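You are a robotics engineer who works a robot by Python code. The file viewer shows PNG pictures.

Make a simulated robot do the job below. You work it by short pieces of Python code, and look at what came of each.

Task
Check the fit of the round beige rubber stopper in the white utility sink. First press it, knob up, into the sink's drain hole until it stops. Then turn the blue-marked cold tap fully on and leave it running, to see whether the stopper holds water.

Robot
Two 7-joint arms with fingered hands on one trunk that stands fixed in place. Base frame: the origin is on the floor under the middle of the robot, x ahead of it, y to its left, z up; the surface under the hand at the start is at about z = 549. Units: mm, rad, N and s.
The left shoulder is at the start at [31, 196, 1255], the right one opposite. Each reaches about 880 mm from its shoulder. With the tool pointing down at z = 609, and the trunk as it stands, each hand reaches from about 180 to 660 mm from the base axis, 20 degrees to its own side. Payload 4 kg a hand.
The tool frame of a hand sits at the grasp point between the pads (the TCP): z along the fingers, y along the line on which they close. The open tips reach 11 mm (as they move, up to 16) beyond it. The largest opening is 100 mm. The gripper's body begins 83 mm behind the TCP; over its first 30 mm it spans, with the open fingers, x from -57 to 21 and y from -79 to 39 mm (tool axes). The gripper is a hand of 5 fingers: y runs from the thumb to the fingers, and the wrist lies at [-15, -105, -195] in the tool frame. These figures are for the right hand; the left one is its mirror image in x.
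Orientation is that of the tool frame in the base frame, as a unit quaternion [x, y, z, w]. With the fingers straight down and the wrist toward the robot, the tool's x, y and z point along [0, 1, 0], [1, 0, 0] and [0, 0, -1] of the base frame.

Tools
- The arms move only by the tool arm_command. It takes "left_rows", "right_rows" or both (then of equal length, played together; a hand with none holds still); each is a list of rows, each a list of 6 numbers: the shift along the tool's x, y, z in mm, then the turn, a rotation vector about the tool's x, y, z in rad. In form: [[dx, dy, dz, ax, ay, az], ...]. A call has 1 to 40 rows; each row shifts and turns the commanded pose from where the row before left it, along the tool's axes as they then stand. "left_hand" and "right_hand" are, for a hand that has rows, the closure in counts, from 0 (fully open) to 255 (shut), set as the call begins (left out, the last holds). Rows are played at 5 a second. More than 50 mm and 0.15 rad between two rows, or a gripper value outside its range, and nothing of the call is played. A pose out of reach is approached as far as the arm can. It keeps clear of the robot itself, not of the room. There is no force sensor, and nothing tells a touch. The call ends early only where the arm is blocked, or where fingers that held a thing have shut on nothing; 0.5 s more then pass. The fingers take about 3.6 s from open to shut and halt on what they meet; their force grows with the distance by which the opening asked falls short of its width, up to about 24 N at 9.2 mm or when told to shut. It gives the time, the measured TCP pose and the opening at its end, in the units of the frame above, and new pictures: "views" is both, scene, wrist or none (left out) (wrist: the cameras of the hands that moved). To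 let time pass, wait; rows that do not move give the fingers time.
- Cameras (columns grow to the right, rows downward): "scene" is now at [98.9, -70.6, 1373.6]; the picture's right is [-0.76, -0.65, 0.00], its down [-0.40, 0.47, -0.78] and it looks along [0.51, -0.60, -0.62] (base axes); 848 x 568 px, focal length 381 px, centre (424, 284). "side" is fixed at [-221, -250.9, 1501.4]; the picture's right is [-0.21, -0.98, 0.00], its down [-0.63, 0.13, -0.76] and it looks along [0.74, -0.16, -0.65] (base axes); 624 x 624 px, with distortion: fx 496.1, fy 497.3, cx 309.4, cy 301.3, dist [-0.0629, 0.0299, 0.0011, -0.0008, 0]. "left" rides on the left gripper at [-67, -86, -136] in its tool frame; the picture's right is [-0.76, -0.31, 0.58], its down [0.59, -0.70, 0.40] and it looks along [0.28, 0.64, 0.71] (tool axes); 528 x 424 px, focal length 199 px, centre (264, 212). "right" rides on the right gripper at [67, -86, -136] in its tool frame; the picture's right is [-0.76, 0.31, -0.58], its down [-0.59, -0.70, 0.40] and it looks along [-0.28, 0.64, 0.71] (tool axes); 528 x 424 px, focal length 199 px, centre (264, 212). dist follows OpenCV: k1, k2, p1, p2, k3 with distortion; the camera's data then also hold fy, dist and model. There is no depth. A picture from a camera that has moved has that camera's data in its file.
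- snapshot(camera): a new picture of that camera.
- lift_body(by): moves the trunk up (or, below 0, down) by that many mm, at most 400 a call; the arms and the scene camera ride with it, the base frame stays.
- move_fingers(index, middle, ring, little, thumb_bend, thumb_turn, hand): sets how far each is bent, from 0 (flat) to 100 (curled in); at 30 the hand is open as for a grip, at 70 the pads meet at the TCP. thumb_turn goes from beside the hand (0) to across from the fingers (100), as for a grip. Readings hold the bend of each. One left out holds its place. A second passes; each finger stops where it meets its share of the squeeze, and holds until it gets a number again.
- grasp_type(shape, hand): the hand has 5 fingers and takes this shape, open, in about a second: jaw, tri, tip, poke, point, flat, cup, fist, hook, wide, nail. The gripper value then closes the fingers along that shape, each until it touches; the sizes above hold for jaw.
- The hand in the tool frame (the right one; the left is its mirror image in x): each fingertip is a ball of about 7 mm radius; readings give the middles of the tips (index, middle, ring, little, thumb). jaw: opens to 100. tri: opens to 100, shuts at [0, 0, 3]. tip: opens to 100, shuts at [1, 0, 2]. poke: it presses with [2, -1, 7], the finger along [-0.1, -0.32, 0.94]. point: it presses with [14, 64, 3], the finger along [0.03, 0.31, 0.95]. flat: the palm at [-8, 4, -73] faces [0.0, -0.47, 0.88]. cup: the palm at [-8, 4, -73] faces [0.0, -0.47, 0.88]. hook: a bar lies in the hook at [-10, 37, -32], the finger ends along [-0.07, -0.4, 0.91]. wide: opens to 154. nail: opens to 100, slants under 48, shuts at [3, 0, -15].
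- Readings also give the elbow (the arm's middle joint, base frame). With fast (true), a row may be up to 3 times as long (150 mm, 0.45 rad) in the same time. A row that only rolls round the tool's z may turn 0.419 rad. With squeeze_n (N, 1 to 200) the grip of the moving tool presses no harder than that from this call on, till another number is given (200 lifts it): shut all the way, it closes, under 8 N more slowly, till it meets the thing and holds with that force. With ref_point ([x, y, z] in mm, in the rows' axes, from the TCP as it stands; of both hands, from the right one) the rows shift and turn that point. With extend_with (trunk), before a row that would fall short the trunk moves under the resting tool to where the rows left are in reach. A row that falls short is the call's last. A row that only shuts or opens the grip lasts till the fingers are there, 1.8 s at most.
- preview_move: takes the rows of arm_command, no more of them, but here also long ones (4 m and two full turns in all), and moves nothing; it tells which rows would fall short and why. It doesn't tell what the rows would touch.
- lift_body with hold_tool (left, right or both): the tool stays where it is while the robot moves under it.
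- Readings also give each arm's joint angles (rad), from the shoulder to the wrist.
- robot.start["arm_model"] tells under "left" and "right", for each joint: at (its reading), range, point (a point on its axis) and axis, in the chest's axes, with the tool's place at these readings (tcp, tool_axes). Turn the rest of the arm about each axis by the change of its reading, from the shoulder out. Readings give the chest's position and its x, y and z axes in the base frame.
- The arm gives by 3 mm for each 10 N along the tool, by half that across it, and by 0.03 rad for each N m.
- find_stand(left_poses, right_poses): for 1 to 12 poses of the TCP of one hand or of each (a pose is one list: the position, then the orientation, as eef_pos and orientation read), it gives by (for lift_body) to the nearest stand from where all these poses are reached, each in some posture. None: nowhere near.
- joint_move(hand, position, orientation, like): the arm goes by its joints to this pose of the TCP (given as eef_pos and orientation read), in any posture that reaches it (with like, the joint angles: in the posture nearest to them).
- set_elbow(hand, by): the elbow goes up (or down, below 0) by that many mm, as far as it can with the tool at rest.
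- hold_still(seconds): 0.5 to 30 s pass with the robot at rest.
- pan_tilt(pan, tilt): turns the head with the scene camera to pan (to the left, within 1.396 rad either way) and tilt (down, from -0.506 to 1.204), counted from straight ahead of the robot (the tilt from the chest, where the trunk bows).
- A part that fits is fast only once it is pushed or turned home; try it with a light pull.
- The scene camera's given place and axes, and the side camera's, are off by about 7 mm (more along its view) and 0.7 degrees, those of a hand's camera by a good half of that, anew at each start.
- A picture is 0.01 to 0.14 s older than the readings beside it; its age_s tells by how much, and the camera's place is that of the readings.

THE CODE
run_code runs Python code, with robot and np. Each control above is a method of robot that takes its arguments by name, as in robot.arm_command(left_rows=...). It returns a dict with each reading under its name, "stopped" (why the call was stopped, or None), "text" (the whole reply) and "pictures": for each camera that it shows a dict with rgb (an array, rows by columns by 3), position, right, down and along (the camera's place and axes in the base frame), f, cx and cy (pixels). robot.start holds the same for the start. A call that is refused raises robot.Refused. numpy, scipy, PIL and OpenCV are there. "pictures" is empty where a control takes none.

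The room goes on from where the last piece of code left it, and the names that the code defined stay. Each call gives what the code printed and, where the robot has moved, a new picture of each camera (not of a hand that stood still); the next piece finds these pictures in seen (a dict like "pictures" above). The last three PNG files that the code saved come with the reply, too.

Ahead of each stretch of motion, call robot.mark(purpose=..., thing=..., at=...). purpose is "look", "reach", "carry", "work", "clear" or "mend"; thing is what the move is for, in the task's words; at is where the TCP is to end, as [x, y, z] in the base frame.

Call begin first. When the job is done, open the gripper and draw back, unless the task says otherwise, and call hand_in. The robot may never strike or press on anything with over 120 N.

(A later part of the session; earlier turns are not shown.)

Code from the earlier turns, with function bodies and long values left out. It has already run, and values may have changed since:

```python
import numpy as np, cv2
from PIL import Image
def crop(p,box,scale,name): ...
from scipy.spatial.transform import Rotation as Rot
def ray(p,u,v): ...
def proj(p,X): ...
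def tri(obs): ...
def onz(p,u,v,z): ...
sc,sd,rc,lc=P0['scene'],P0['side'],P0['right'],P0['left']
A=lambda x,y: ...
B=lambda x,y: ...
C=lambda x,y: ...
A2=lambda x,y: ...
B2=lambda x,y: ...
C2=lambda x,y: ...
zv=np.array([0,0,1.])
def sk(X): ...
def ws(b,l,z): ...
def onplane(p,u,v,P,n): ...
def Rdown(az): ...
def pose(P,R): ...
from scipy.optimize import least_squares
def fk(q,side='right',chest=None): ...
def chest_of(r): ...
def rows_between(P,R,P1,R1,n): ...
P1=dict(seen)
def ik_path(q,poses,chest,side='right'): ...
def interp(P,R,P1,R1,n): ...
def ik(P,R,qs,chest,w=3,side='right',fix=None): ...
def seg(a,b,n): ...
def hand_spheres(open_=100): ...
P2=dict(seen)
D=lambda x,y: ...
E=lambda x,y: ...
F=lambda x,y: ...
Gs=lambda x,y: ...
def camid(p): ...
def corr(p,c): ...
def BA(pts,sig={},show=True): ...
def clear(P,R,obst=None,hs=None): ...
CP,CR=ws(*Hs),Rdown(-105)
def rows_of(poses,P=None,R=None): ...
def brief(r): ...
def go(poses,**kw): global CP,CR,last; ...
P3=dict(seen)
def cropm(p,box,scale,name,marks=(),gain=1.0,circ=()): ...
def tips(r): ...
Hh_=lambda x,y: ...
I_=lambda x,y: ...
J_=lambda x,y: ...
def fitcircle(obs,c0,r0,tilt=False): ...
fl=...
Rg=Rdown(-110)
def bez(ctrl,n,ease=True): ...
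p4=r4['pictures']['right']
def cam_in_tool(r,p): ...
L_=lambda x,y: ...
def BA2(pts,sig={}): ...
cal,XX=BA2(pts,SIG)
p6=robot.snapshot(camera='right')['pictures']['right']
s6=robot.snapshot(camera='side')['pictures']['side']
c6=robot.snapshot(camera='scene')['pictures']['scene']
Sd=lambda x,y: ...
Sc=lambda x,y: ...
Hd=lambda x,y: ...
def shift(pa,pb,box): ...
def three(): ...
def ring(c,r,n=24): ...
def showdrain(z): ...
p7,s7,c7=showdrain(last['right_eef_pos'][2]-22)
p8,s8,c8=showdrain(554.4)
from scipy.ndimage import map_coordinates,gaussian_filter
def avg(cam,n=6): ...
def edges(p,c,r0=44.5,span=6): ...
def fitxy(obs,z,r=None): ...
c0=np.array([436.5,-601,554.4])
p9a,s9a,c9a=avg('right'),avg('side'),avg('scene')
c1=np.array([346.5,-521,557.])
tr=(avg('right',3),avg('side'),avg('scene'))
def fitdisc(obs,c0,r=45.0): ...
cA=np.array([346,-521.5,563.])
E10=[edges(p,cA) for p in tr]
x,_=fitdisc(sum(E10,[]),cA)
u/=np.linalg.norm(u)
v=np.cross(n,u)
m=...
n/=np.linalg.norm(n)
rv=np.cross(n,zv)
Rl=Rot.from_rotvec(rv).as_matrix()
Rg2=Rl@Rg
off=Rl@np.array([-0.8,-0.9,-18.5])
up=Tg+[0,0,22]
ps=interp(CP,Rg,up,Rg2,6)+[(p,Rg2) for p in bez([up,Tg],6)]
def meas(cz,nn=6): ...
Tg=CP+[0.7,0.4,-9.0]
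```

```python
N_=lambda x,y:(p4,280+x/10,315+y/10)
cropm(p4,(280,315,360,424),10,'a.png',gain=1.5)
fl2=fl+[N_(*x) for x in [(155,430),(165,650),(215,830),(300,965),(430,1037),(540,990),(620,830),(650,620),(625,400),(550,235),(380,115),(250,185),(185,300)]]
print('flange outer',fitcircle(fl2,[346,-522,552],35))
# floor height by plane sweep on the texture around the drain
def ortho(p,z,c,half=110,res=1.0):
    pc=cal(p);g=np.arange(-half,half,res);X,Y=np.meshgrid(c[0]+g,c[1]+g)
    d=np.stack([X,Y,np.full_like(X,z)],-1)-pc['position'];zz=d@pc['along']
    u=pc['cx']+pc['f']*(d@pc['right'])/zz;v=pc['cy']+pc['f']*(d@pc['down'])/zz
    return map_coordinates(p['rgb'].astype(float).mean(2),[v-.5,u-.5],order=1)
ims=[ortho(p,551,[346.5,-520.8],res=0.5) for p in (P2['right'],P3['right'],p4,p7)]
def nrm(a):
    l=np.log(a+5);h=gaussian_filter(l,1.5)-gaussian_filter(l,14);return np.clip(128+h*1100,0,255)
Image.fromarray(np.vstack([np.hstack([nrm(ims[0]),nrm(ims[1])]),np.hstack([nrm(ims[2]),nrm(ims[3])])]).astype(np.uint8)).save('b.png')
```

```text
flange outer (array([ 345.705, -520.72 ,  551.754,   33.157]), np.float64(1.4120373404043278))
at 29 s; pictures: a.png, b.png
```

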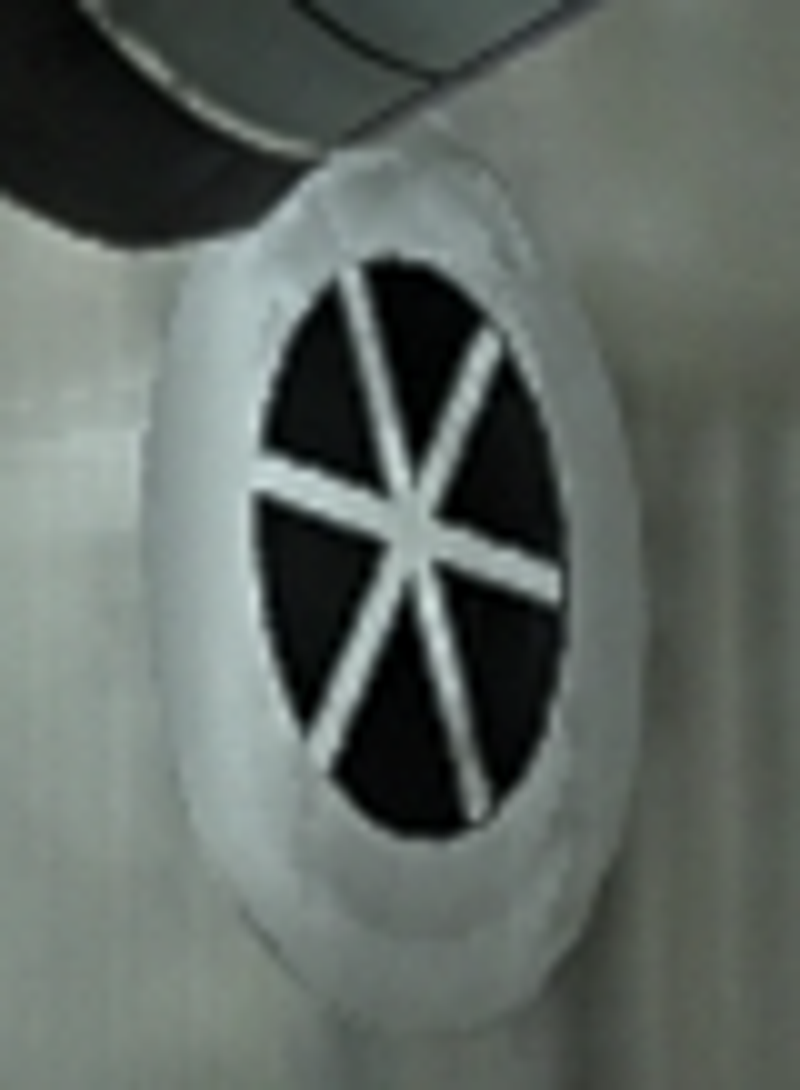

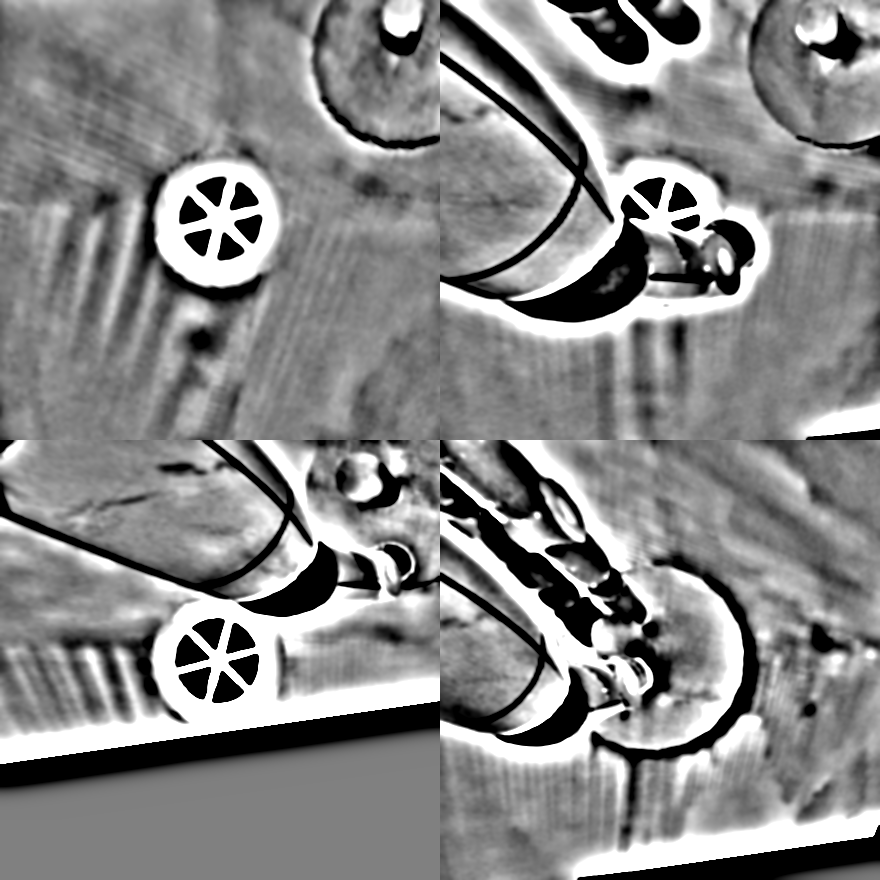

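```python
robot.mark(purpose='work',thing='rubber stopper',at=[344,-522,585])
a=CP+[0,0,5];b=np.array([344.2,-521.8,612.])
go(interp(CP,CR,CP+[0,0,3],CR,4)+[(a,CR)]+interp(a,CR,b,Rg,5),right_hand=150)
r=robot.grasp_type(shape='poke',hand='right');brief(r);last=r
t13=meas(555.8)
_=showdrain(555.8)
```

```text
stopped None t 32.3 pos [343.1, -522.5, 609.9] quat [0.985, -0.173, 0.0, -0.001] w 41.6 
 tips [[8.5, 27.0, 3.8], [-9.1, 28.1, 3.2], [-23.6, -17.3, -41.5], [-33.4, -16.7, -48.6], [0.1, -28.5, 2.0]] bend [53.0, 54.0, 94.0, 96.0, 52.0, 100.0] 
 q [1.166, 1.124, -2.047, 1.51, 0.913, -1.222, 2.735] elbow [-111.  -88. 1062.] chest [25.2, -0.6, 1155.0]
 cmd [ 344.2 -521.8  612. ]
stopped None t 33.9 pos [342.9, -522.5, 609.7] quat [0.985, -0.174, 0.0, -0.001] w 0.2 
 tips [[2.3, 4.7, 1.5], [-9.4, -8.1, -25.4], [-24.5, -14.2, -35.5], [-36.4, -12.3, -41.1], [11.0, 0.3, -36.3]] bend [71.0, 86.0, 91.0, 91.0, 100.0, 93.0] 
 q [1.166, 1.124, -2.047, 1.51, 0.915, -1.222, 2.735] elbow [-111.  -88. 1062.] chest [25.2, -0.6, 1155.0]
all (array([ 349.017, -524.316,  556.179,    0.007,   -0.001]), np.float64(0.43)) hand only (array([ 349.756, -524.378,  558.185,    0.055,   -0.055]), np.float64(0.21))
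[('right', array([ 348.8, -524.5])), ('side', array([ 348.7, -524.3])), ('scene', array([ 349.2, -524. ]))]
at 34 s; pictures: scene, right, side, a.png, b.png, c.png
```

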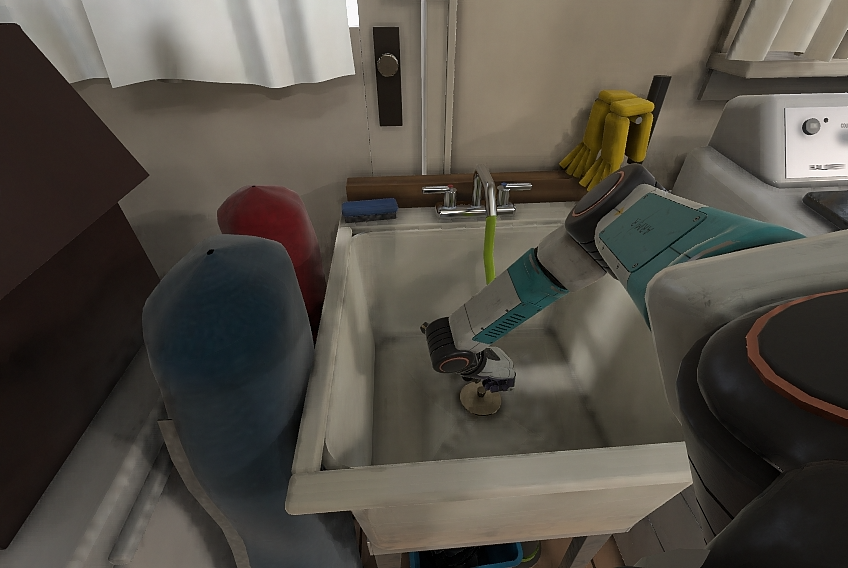

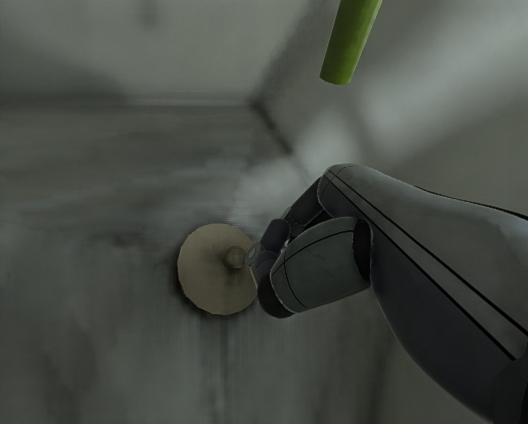

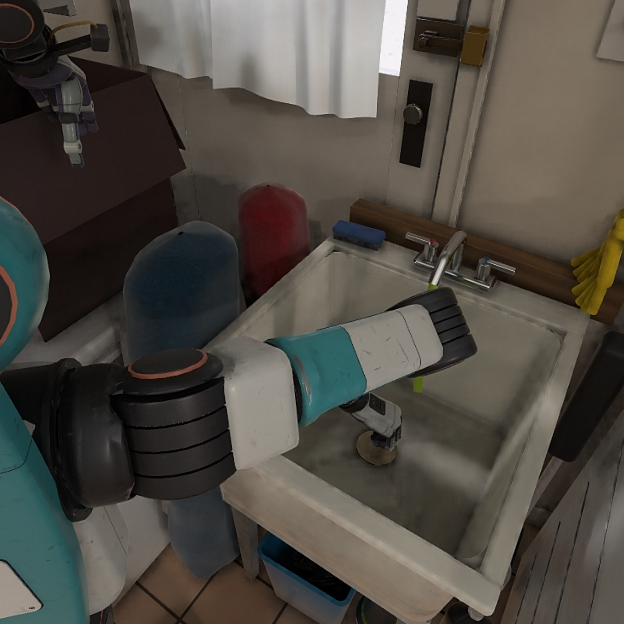

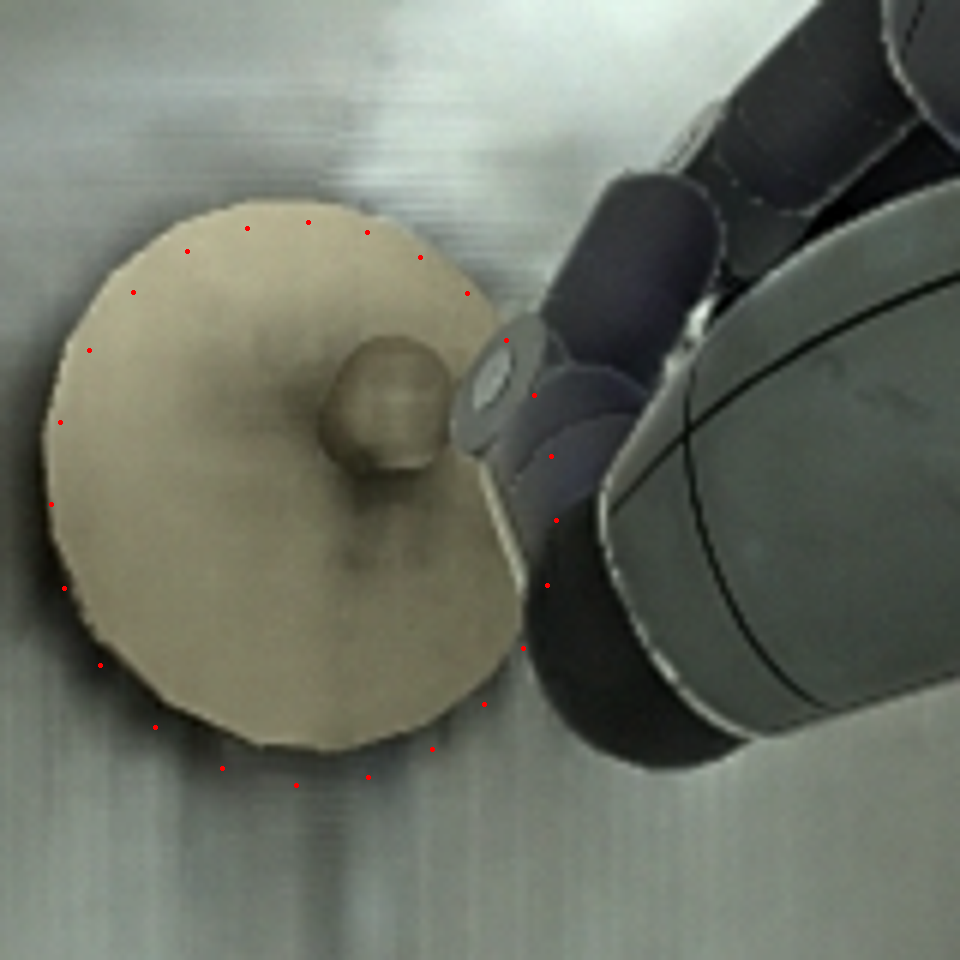

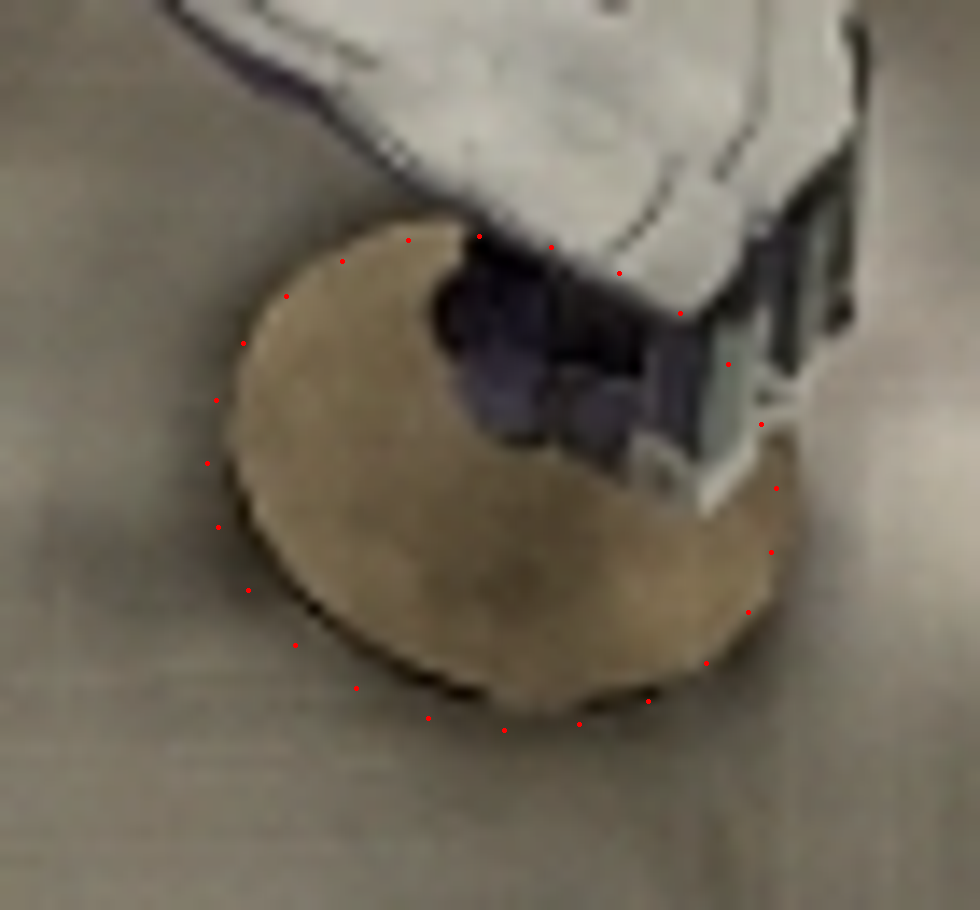

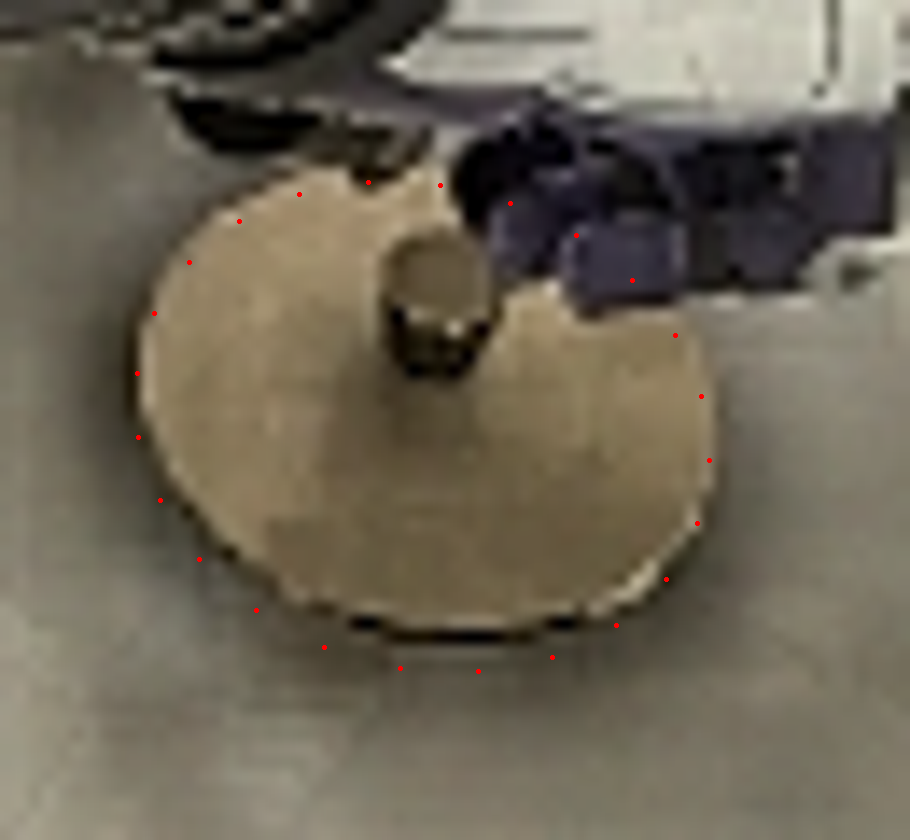

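```python
DC=np.array([346.3,-520.8,0]);Kc=np.array([348.9,-524.3,0]);dirv=(Kc-DC)/np.linalg.norm(Kc-DC)
tipo=Rg@np.array([2.4,3.8,1.3]);bias=np.array([-0.6,-0.6,-1.5])
def tcp_for(tip): return np.array(tip,float)-tipo-bias
a=tcp_for(Kc+24*dirv+[0,0,578]);b=tcp_for(DC+17.5*dirv+[0,0,578])
robot.mark(purpose='mend',thing='rubber stopper',at=[float(x) for x in b])
ps=[(p,Rg) for p in bez([CP,a+[0,0,30]+2*dirv,a+[0,0,12]+2*dirv,a],7)]+interp(a,Rg,b,Rg,4)
print([clear(*p,hs=hand_spheres(10)) for p in ps])
assert min(clear(*p,hs=hand_spheres(10))[0] for p in ps)>10
go(ps)
t14=meas(556)
_=showdrain(556)
print(tips(last)[0])
```

```text
[(32, 103), (27, 102), (26, 101), (28, 100), (32, 99), (37, 98), (40, 97), (41, 97), (43, 97), (44, 96), (46, 96)]
stopped None t 36.6 pos [355.9, -530.6, 579.6] quat [0.985, -0.174, 0.0, -0.001] w 0.2 
 tips [[2.6, 2.2, 0.0], [-8.5, -10.7, -32.3], [-24.4, -16.9, -40.9], [-34.8, -16.1, -47.8], [7.4, -3.6, -38.7]] bend [73.0, 91.0, 94.0, 95.0, 100.0, 100.0] 
 q [1.115, 1.033, -2.054, 1.347, 0.953, -1.141, 2.705] elbow [-108.  -66. 1039.] chest [25.2, -0.6, 1155.6]
 cmd [ 356.4 -529.9  580.8]
all (array([ 344.676, -521.992,  556.393,   -0.084,    0.072]), np.float64(0.31)) hand only (array([ 344.552, -522.159,  556.633,   -0.048,    0.071]), np.float64(0.19))
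[('right', array([ 344.8, -522.7])), ('side', array([ 343.6, -520.9])), ('scene', array([ 343.4, -519.1]))]
[ 357.589 -533.558  579.595]
at 37 s; pictures: scene, right, side, a.png, b.png, c.png
```

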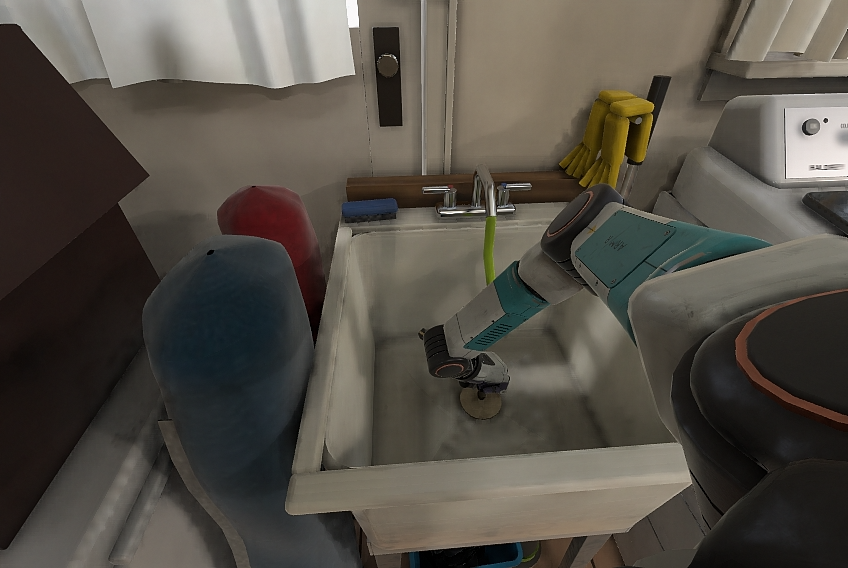

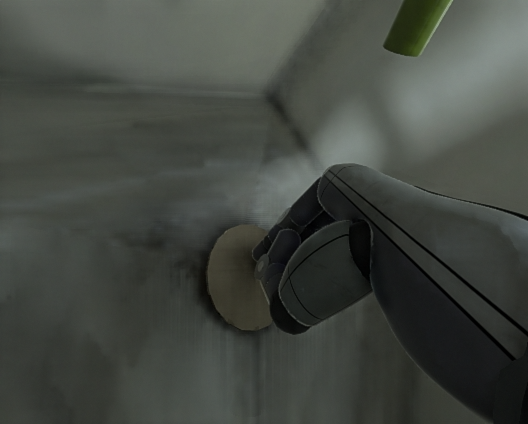

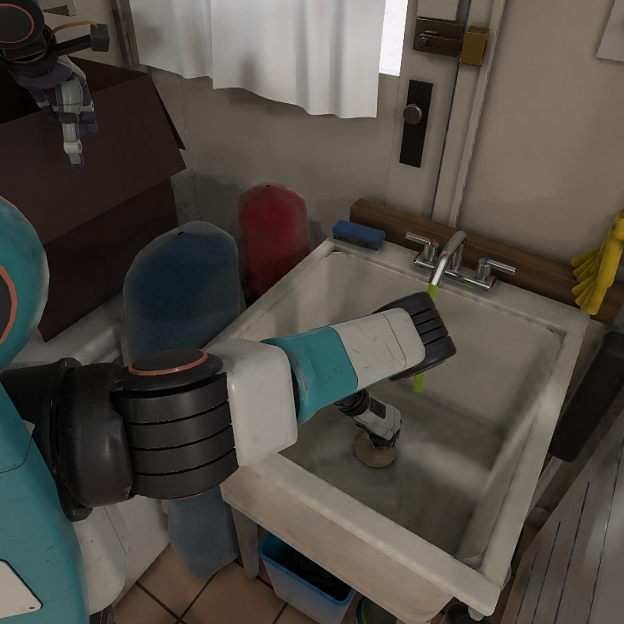

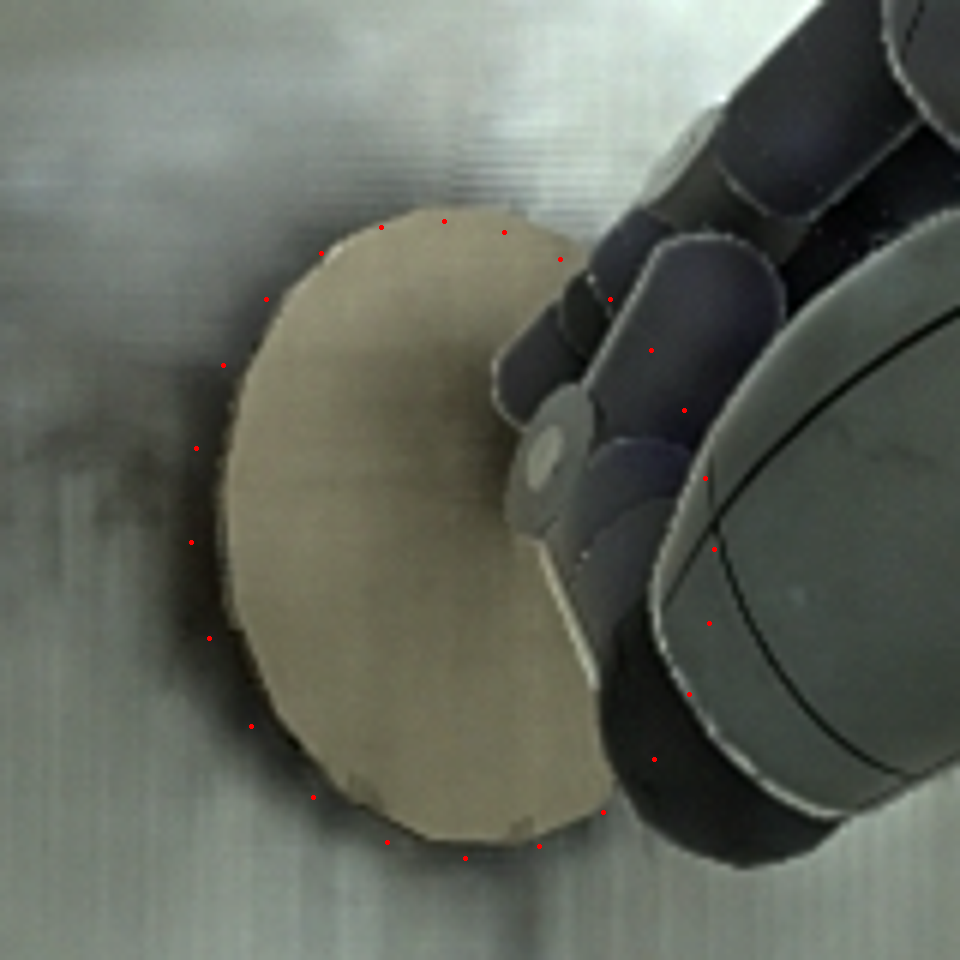

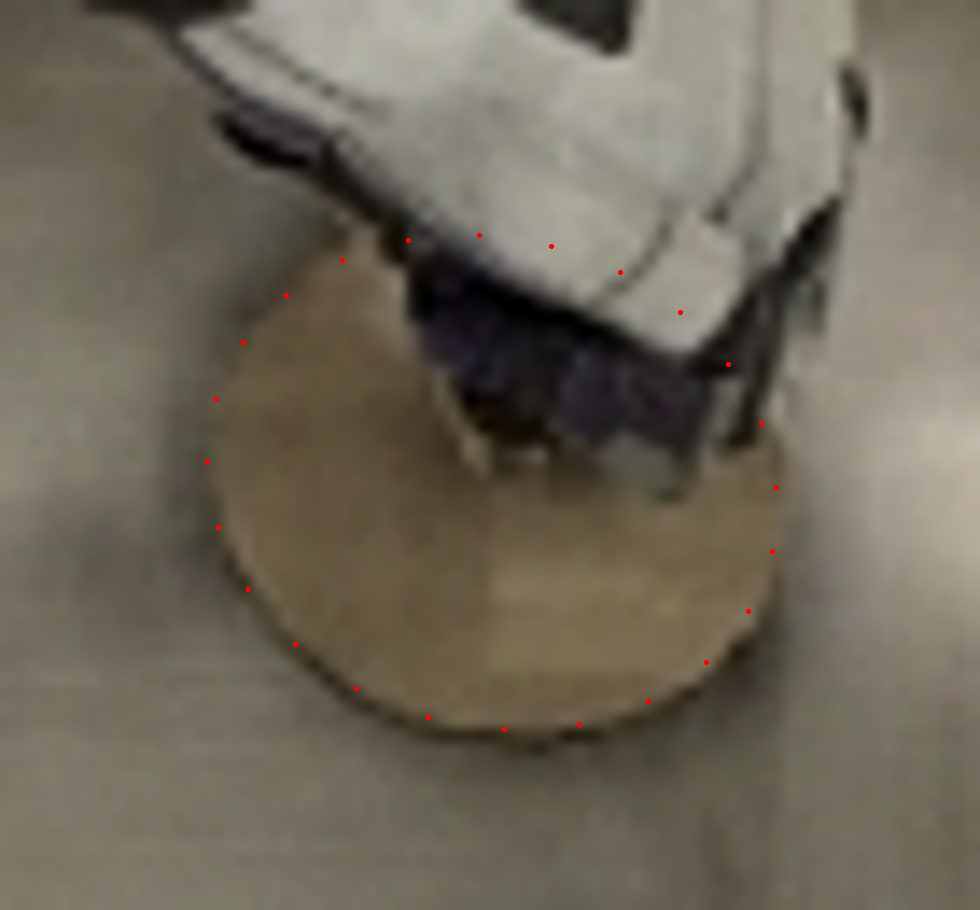

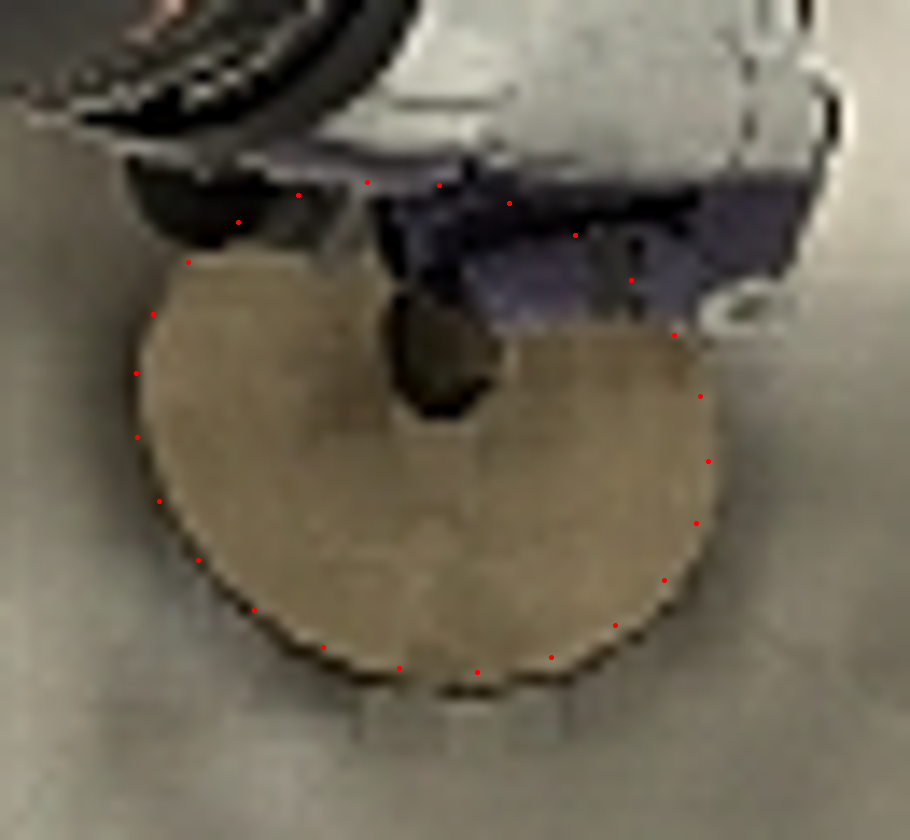

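```python
robot.mark(purpose='work',thing='rubber stopper',at=[345,-519,588])
tipo=Rg@np.array([2.6,2.0,0.2])
b=tcp_for([346,-522,597])
ps=[(p,Rg) for p in bez([CP,CP+7*dirv+[0,0,4],CP+6*dirv+[0,0,21],b],8)]
go(ps)
t15=meas(556)
_=showdrain(556)
print(tips(last)[0])
```

```text
stopped None t 38.6 pos [344.4, -519.3, 598.5] quat [0.985, -0.173, 0.0, -0.001] w 0.2 
 tips [[2.6, 2.2, 0.0], [-8.5, -10.7, -32.3], [-24.4, -16.9, -40.9], [-34.8, -16.1, -47.8], [7.4, -3.6, -38.7]] bend [73.0, 91.0, 94.0, 95.0, 100.0, 100.0] 
 q [1.14, 1.094, -2.046, 1.473, 0.915, -1.201, 2.745] elbow [-114.  -83. 1050.] chest [25.0, -0.6, 1155.6]
 cmd [ 344.8 -518.6  598.7]
all (array([ 345.932, -522.459,  554.547,   -0.02 ,   -0.033]), np.float64(0.32)) hand only (array([ 346.771, -522.096,  556.353,   -0.011,   -0.052]), np.float64(0.2))
[('right', array([ 346.6, -521.6])), ('side', array([ 345. , -521.9])), ('scene', array([ 345.5, -521.9]))]
[ 346.095 -522.254  598.495]
at 39 s; pictures: scene, right, side, a.png, b.png, c.png
```

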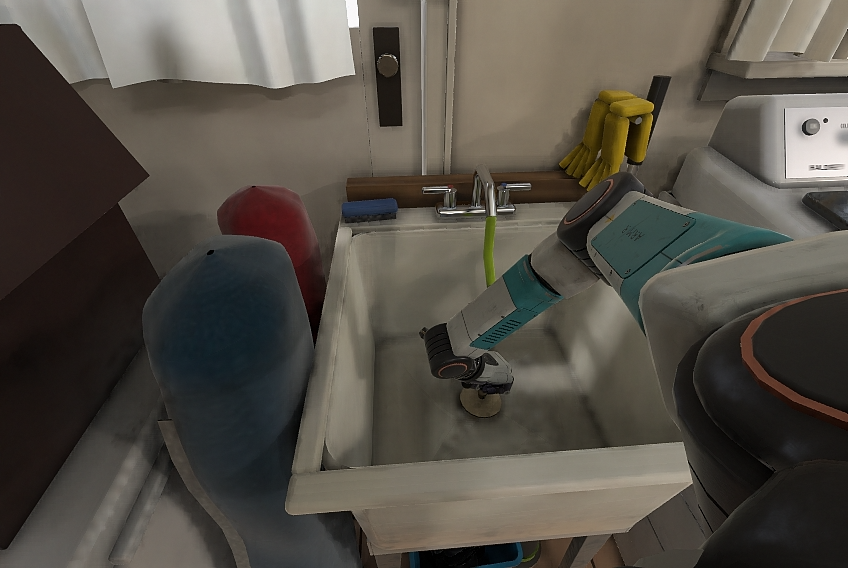

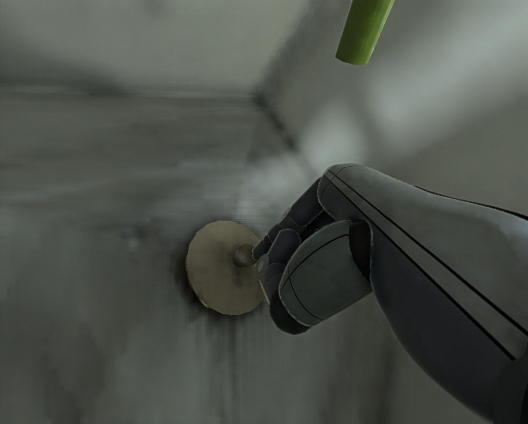

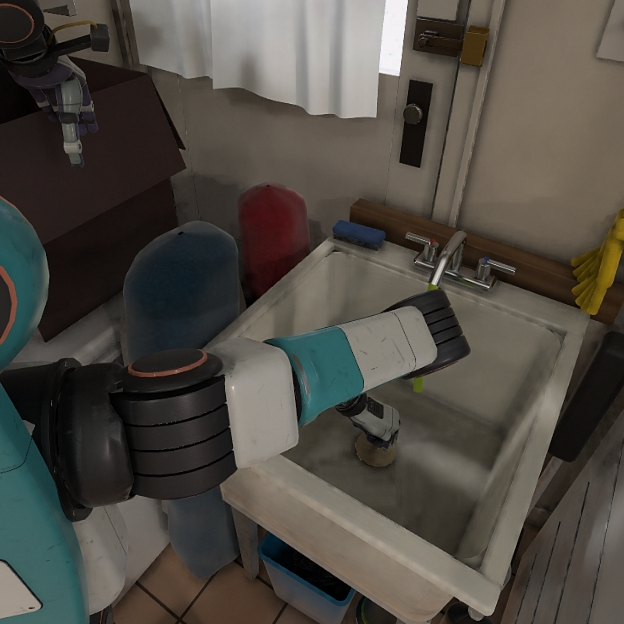

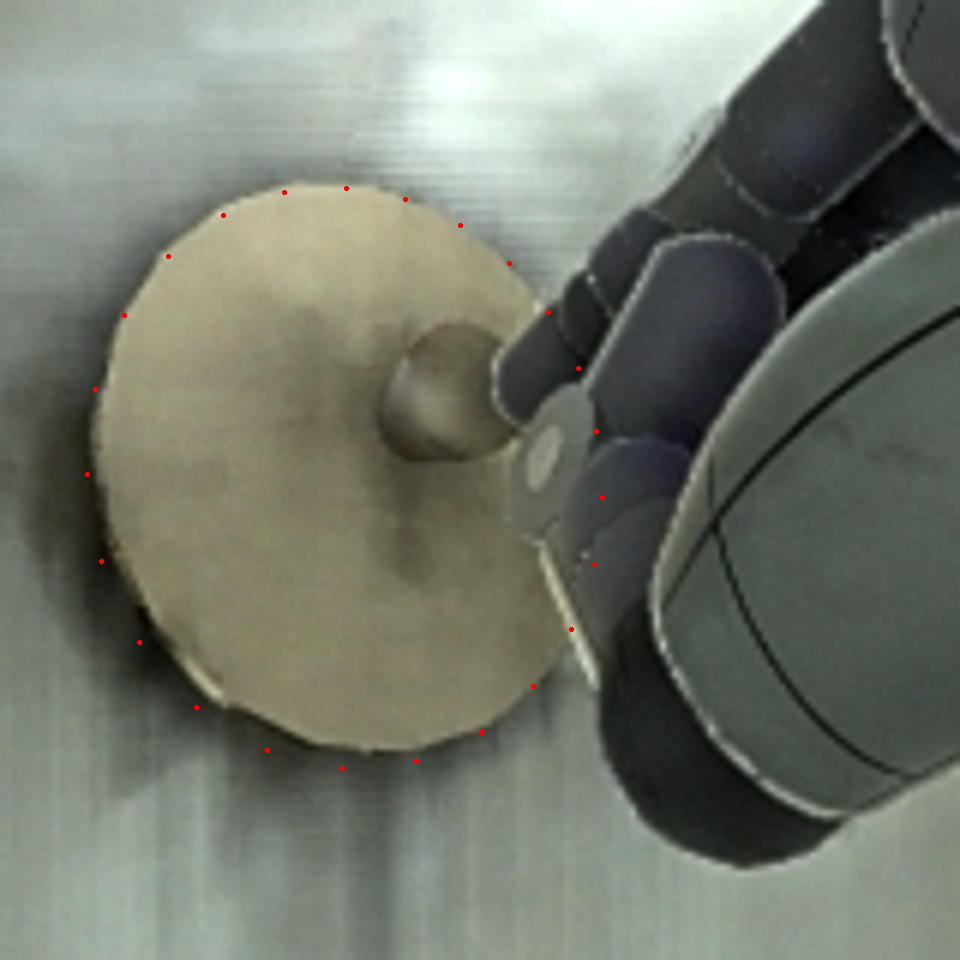

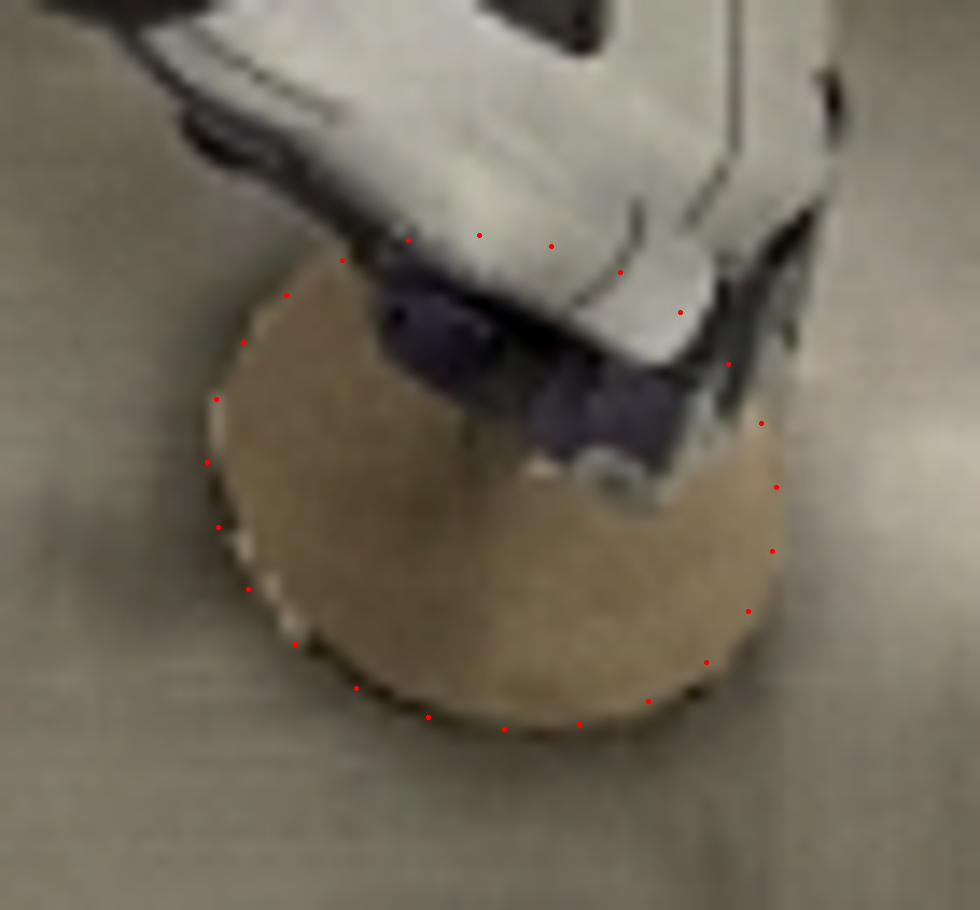

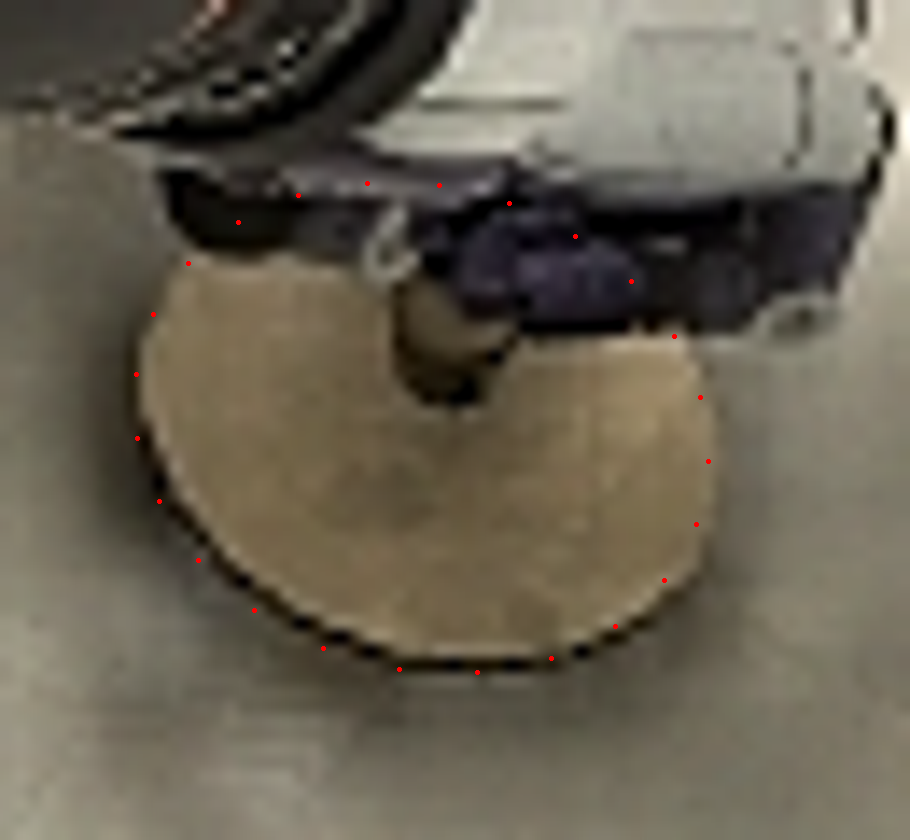

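```python
Tg=np.array([344.8,-518.2,581.0])
go(interp(CP,Rg,np.array([344.8,-518.6,591]),Rg,2)+interp(np.array([344.8,-518.6,591]),Rg,Tg,Rg,6)+[(Tg,Rg)],squeeze_n=200)
t16=meas(555)
_=showdrain(556)
print(tips(last)[0])
```

```text
stopped None t 41.0 pos [345.8, -519.2, 589.7] quat [0.985, -0.175, 0.004, 0.003] w 0.2 
 tips [[2.9, -2.1, -1.3], [-8.5, -10.7, -32.3], [-24.4, -16.9, -40.9], [-34.8, -16.1, -47.8], [7.4, -3.6, -38.7]] bend [74.0, 91.0, 94.0, 95.0, 100.0, 100.0] 
 q [1.114, 1.068, -2.037, 1.433, 0.911, -1.185, 2.756] elbow [-113.  -74. 1045.] chest [24.6, 1.5, 1155.6]
 cmd [ 344.8 -518.2  581. ]
all (array([ 345.796, -520.824,  556.216,    0.077,    0.02 ]), np.float64(0.36)) hand only (array([ 346.565, -520.485,  557.815,    0.109,   -0.002]), np.float64(0.2))
[('right', array([ 346. , -520.8])), ('side', array([ 347.3, -521.9])), ('scene', array([ 345.9, -521.4]))]
[ 349.237 -518.218  591.016]
at 41 s; pictures: scene, right, side, a.png, b.png, c.png
```

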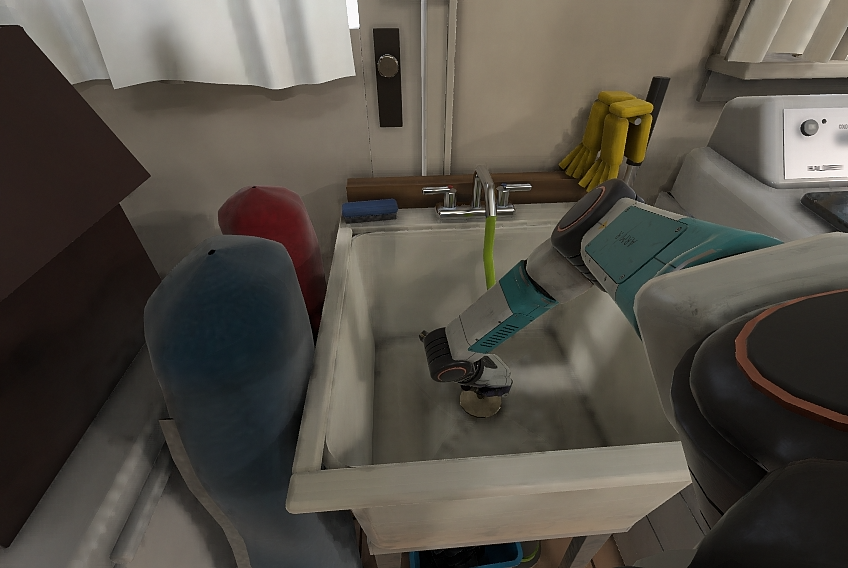

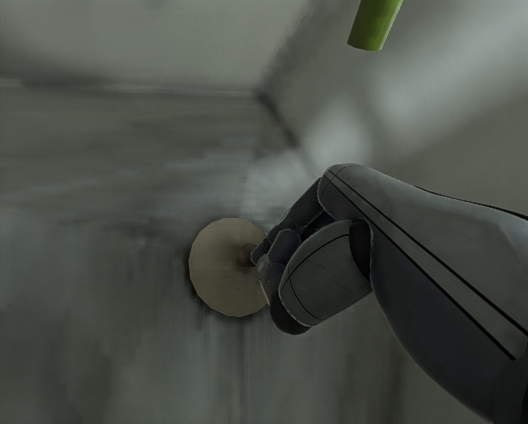

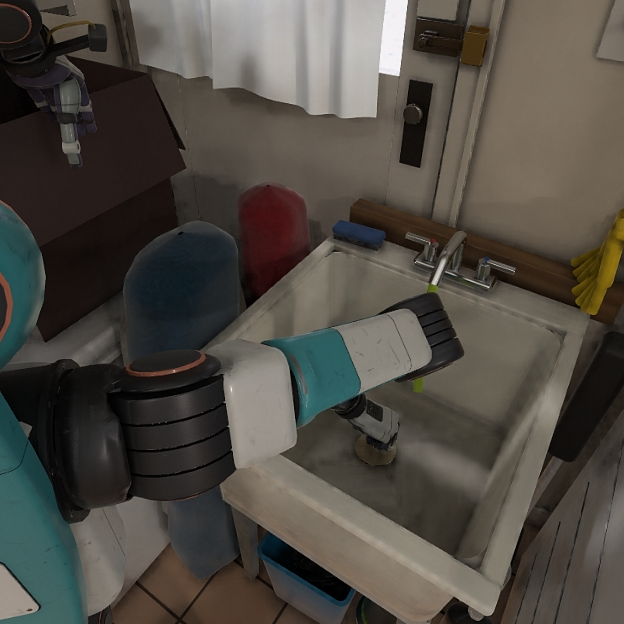

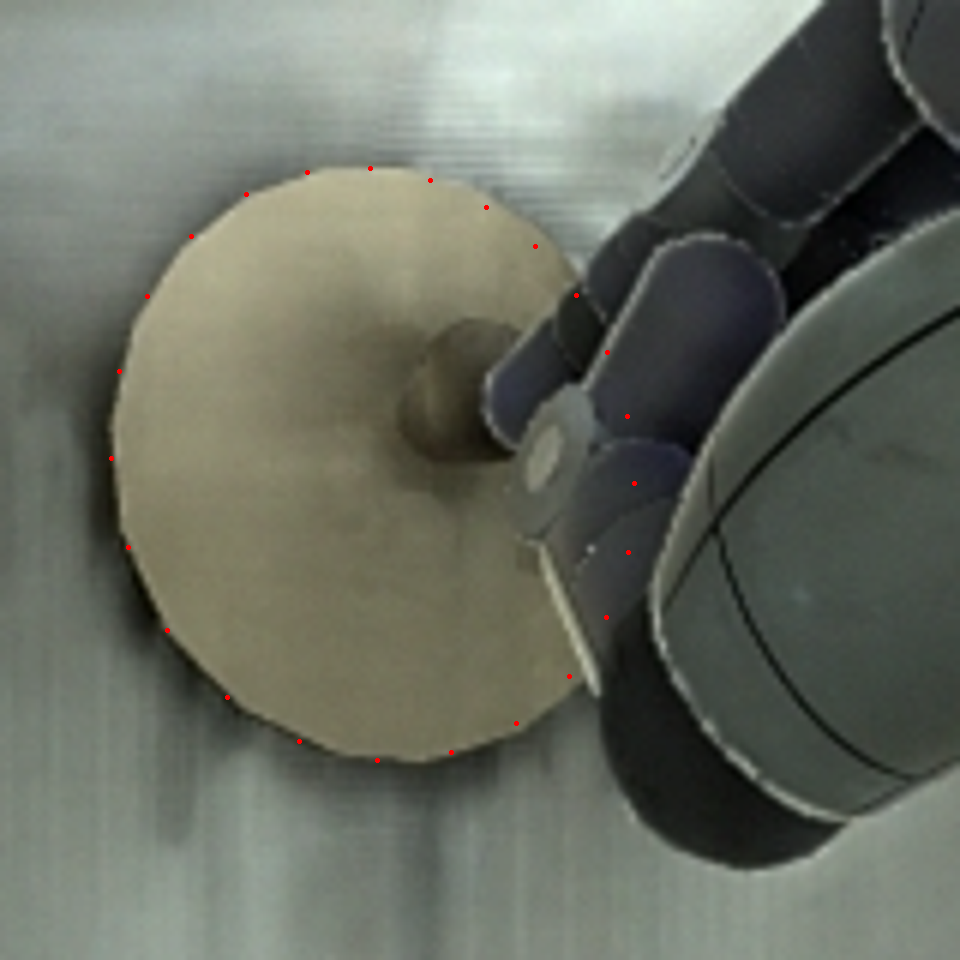

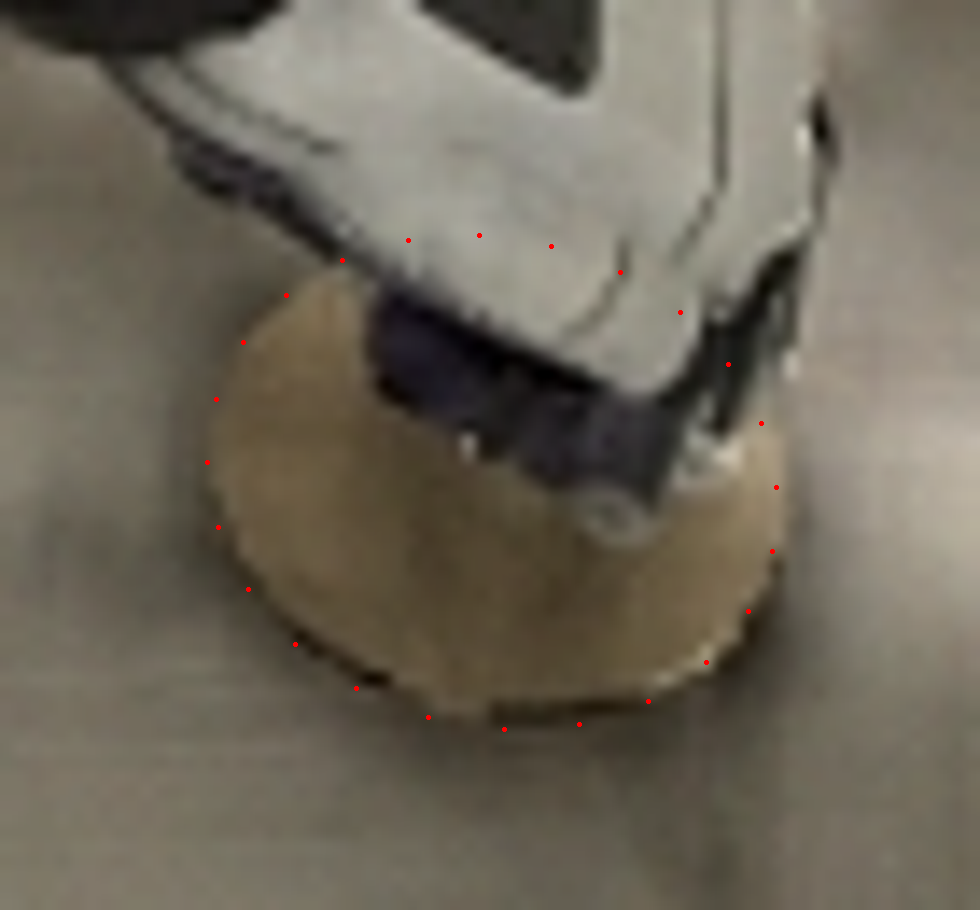

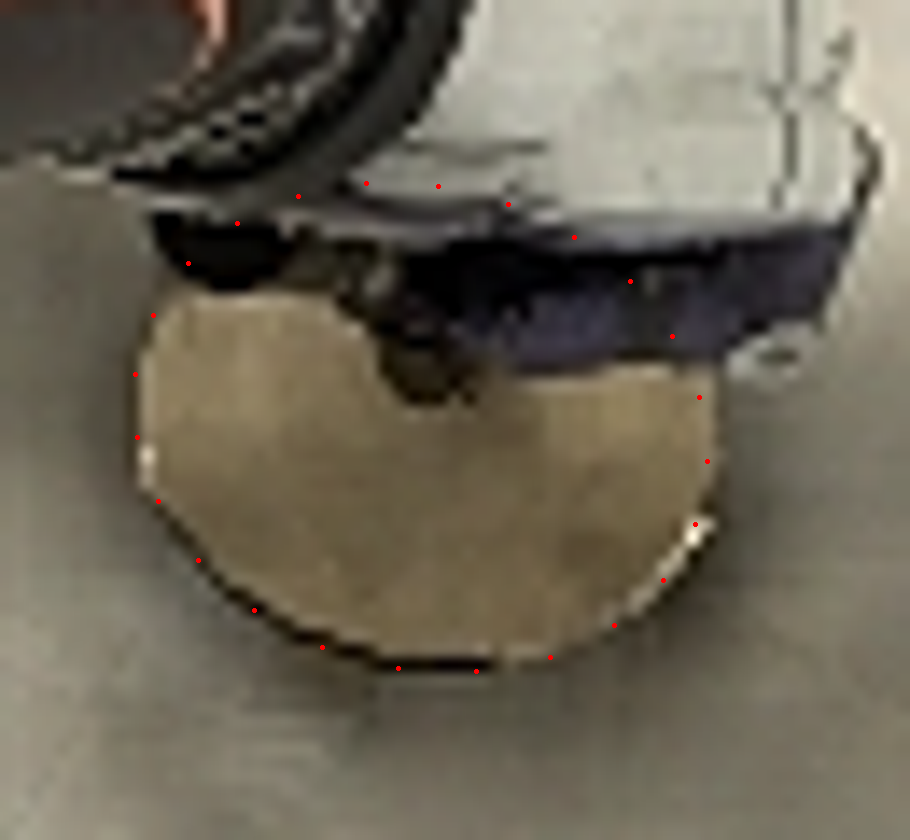

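```python
Tg=np.array([341.2,-520.6,575.5])
go(interp(CP,Rg,Tg,Rg,6)+[(Tg,Rg)])
t17=meas(555)
_=showdrain(556)
print(tips(last)[0])
```

```text
stopped None t 42.9 pos [342.6, -523.8, 586.5] quat [0.984, -0.177, 0.008, 0.003] w 0.2 
 tips [[4.3, -6.1, -3.3], [-8.5, -10.7, -32.3], [-24.4, -16.9, -40.9], [-34.8, -16.1, -47.8], [7.4, -3.6, -38.7]] bend [77.0, 91.0, 94.0, 95.0, 100.0, 100.0] 
 q [1.131, 1.065, -2.077, 1.422, 0.918, -1.159, 2.766] elbow [-109.  -74. 1047.] chest [22.9, 2.3, 1155.8]
 cmd [ 341.2 -520.6  575.5]
all (array([ 346.476, -521.292,  556.285,    0.054,    0.043]), np.float64(0.37)) hand only (array([ 347.284, -521.103,  558.401,    0.106,    0.003]), np.float64(0.2))
[('right', array([ 346.7, -521.5])), ('side', array([ 347.2, -522.1])), ('scene', array([ 346.6, -521.2]))]
[ 348.707 -519.552  589.853]
at 43 s; pictures: scene, right, side, a.png, b.png, c.png
```

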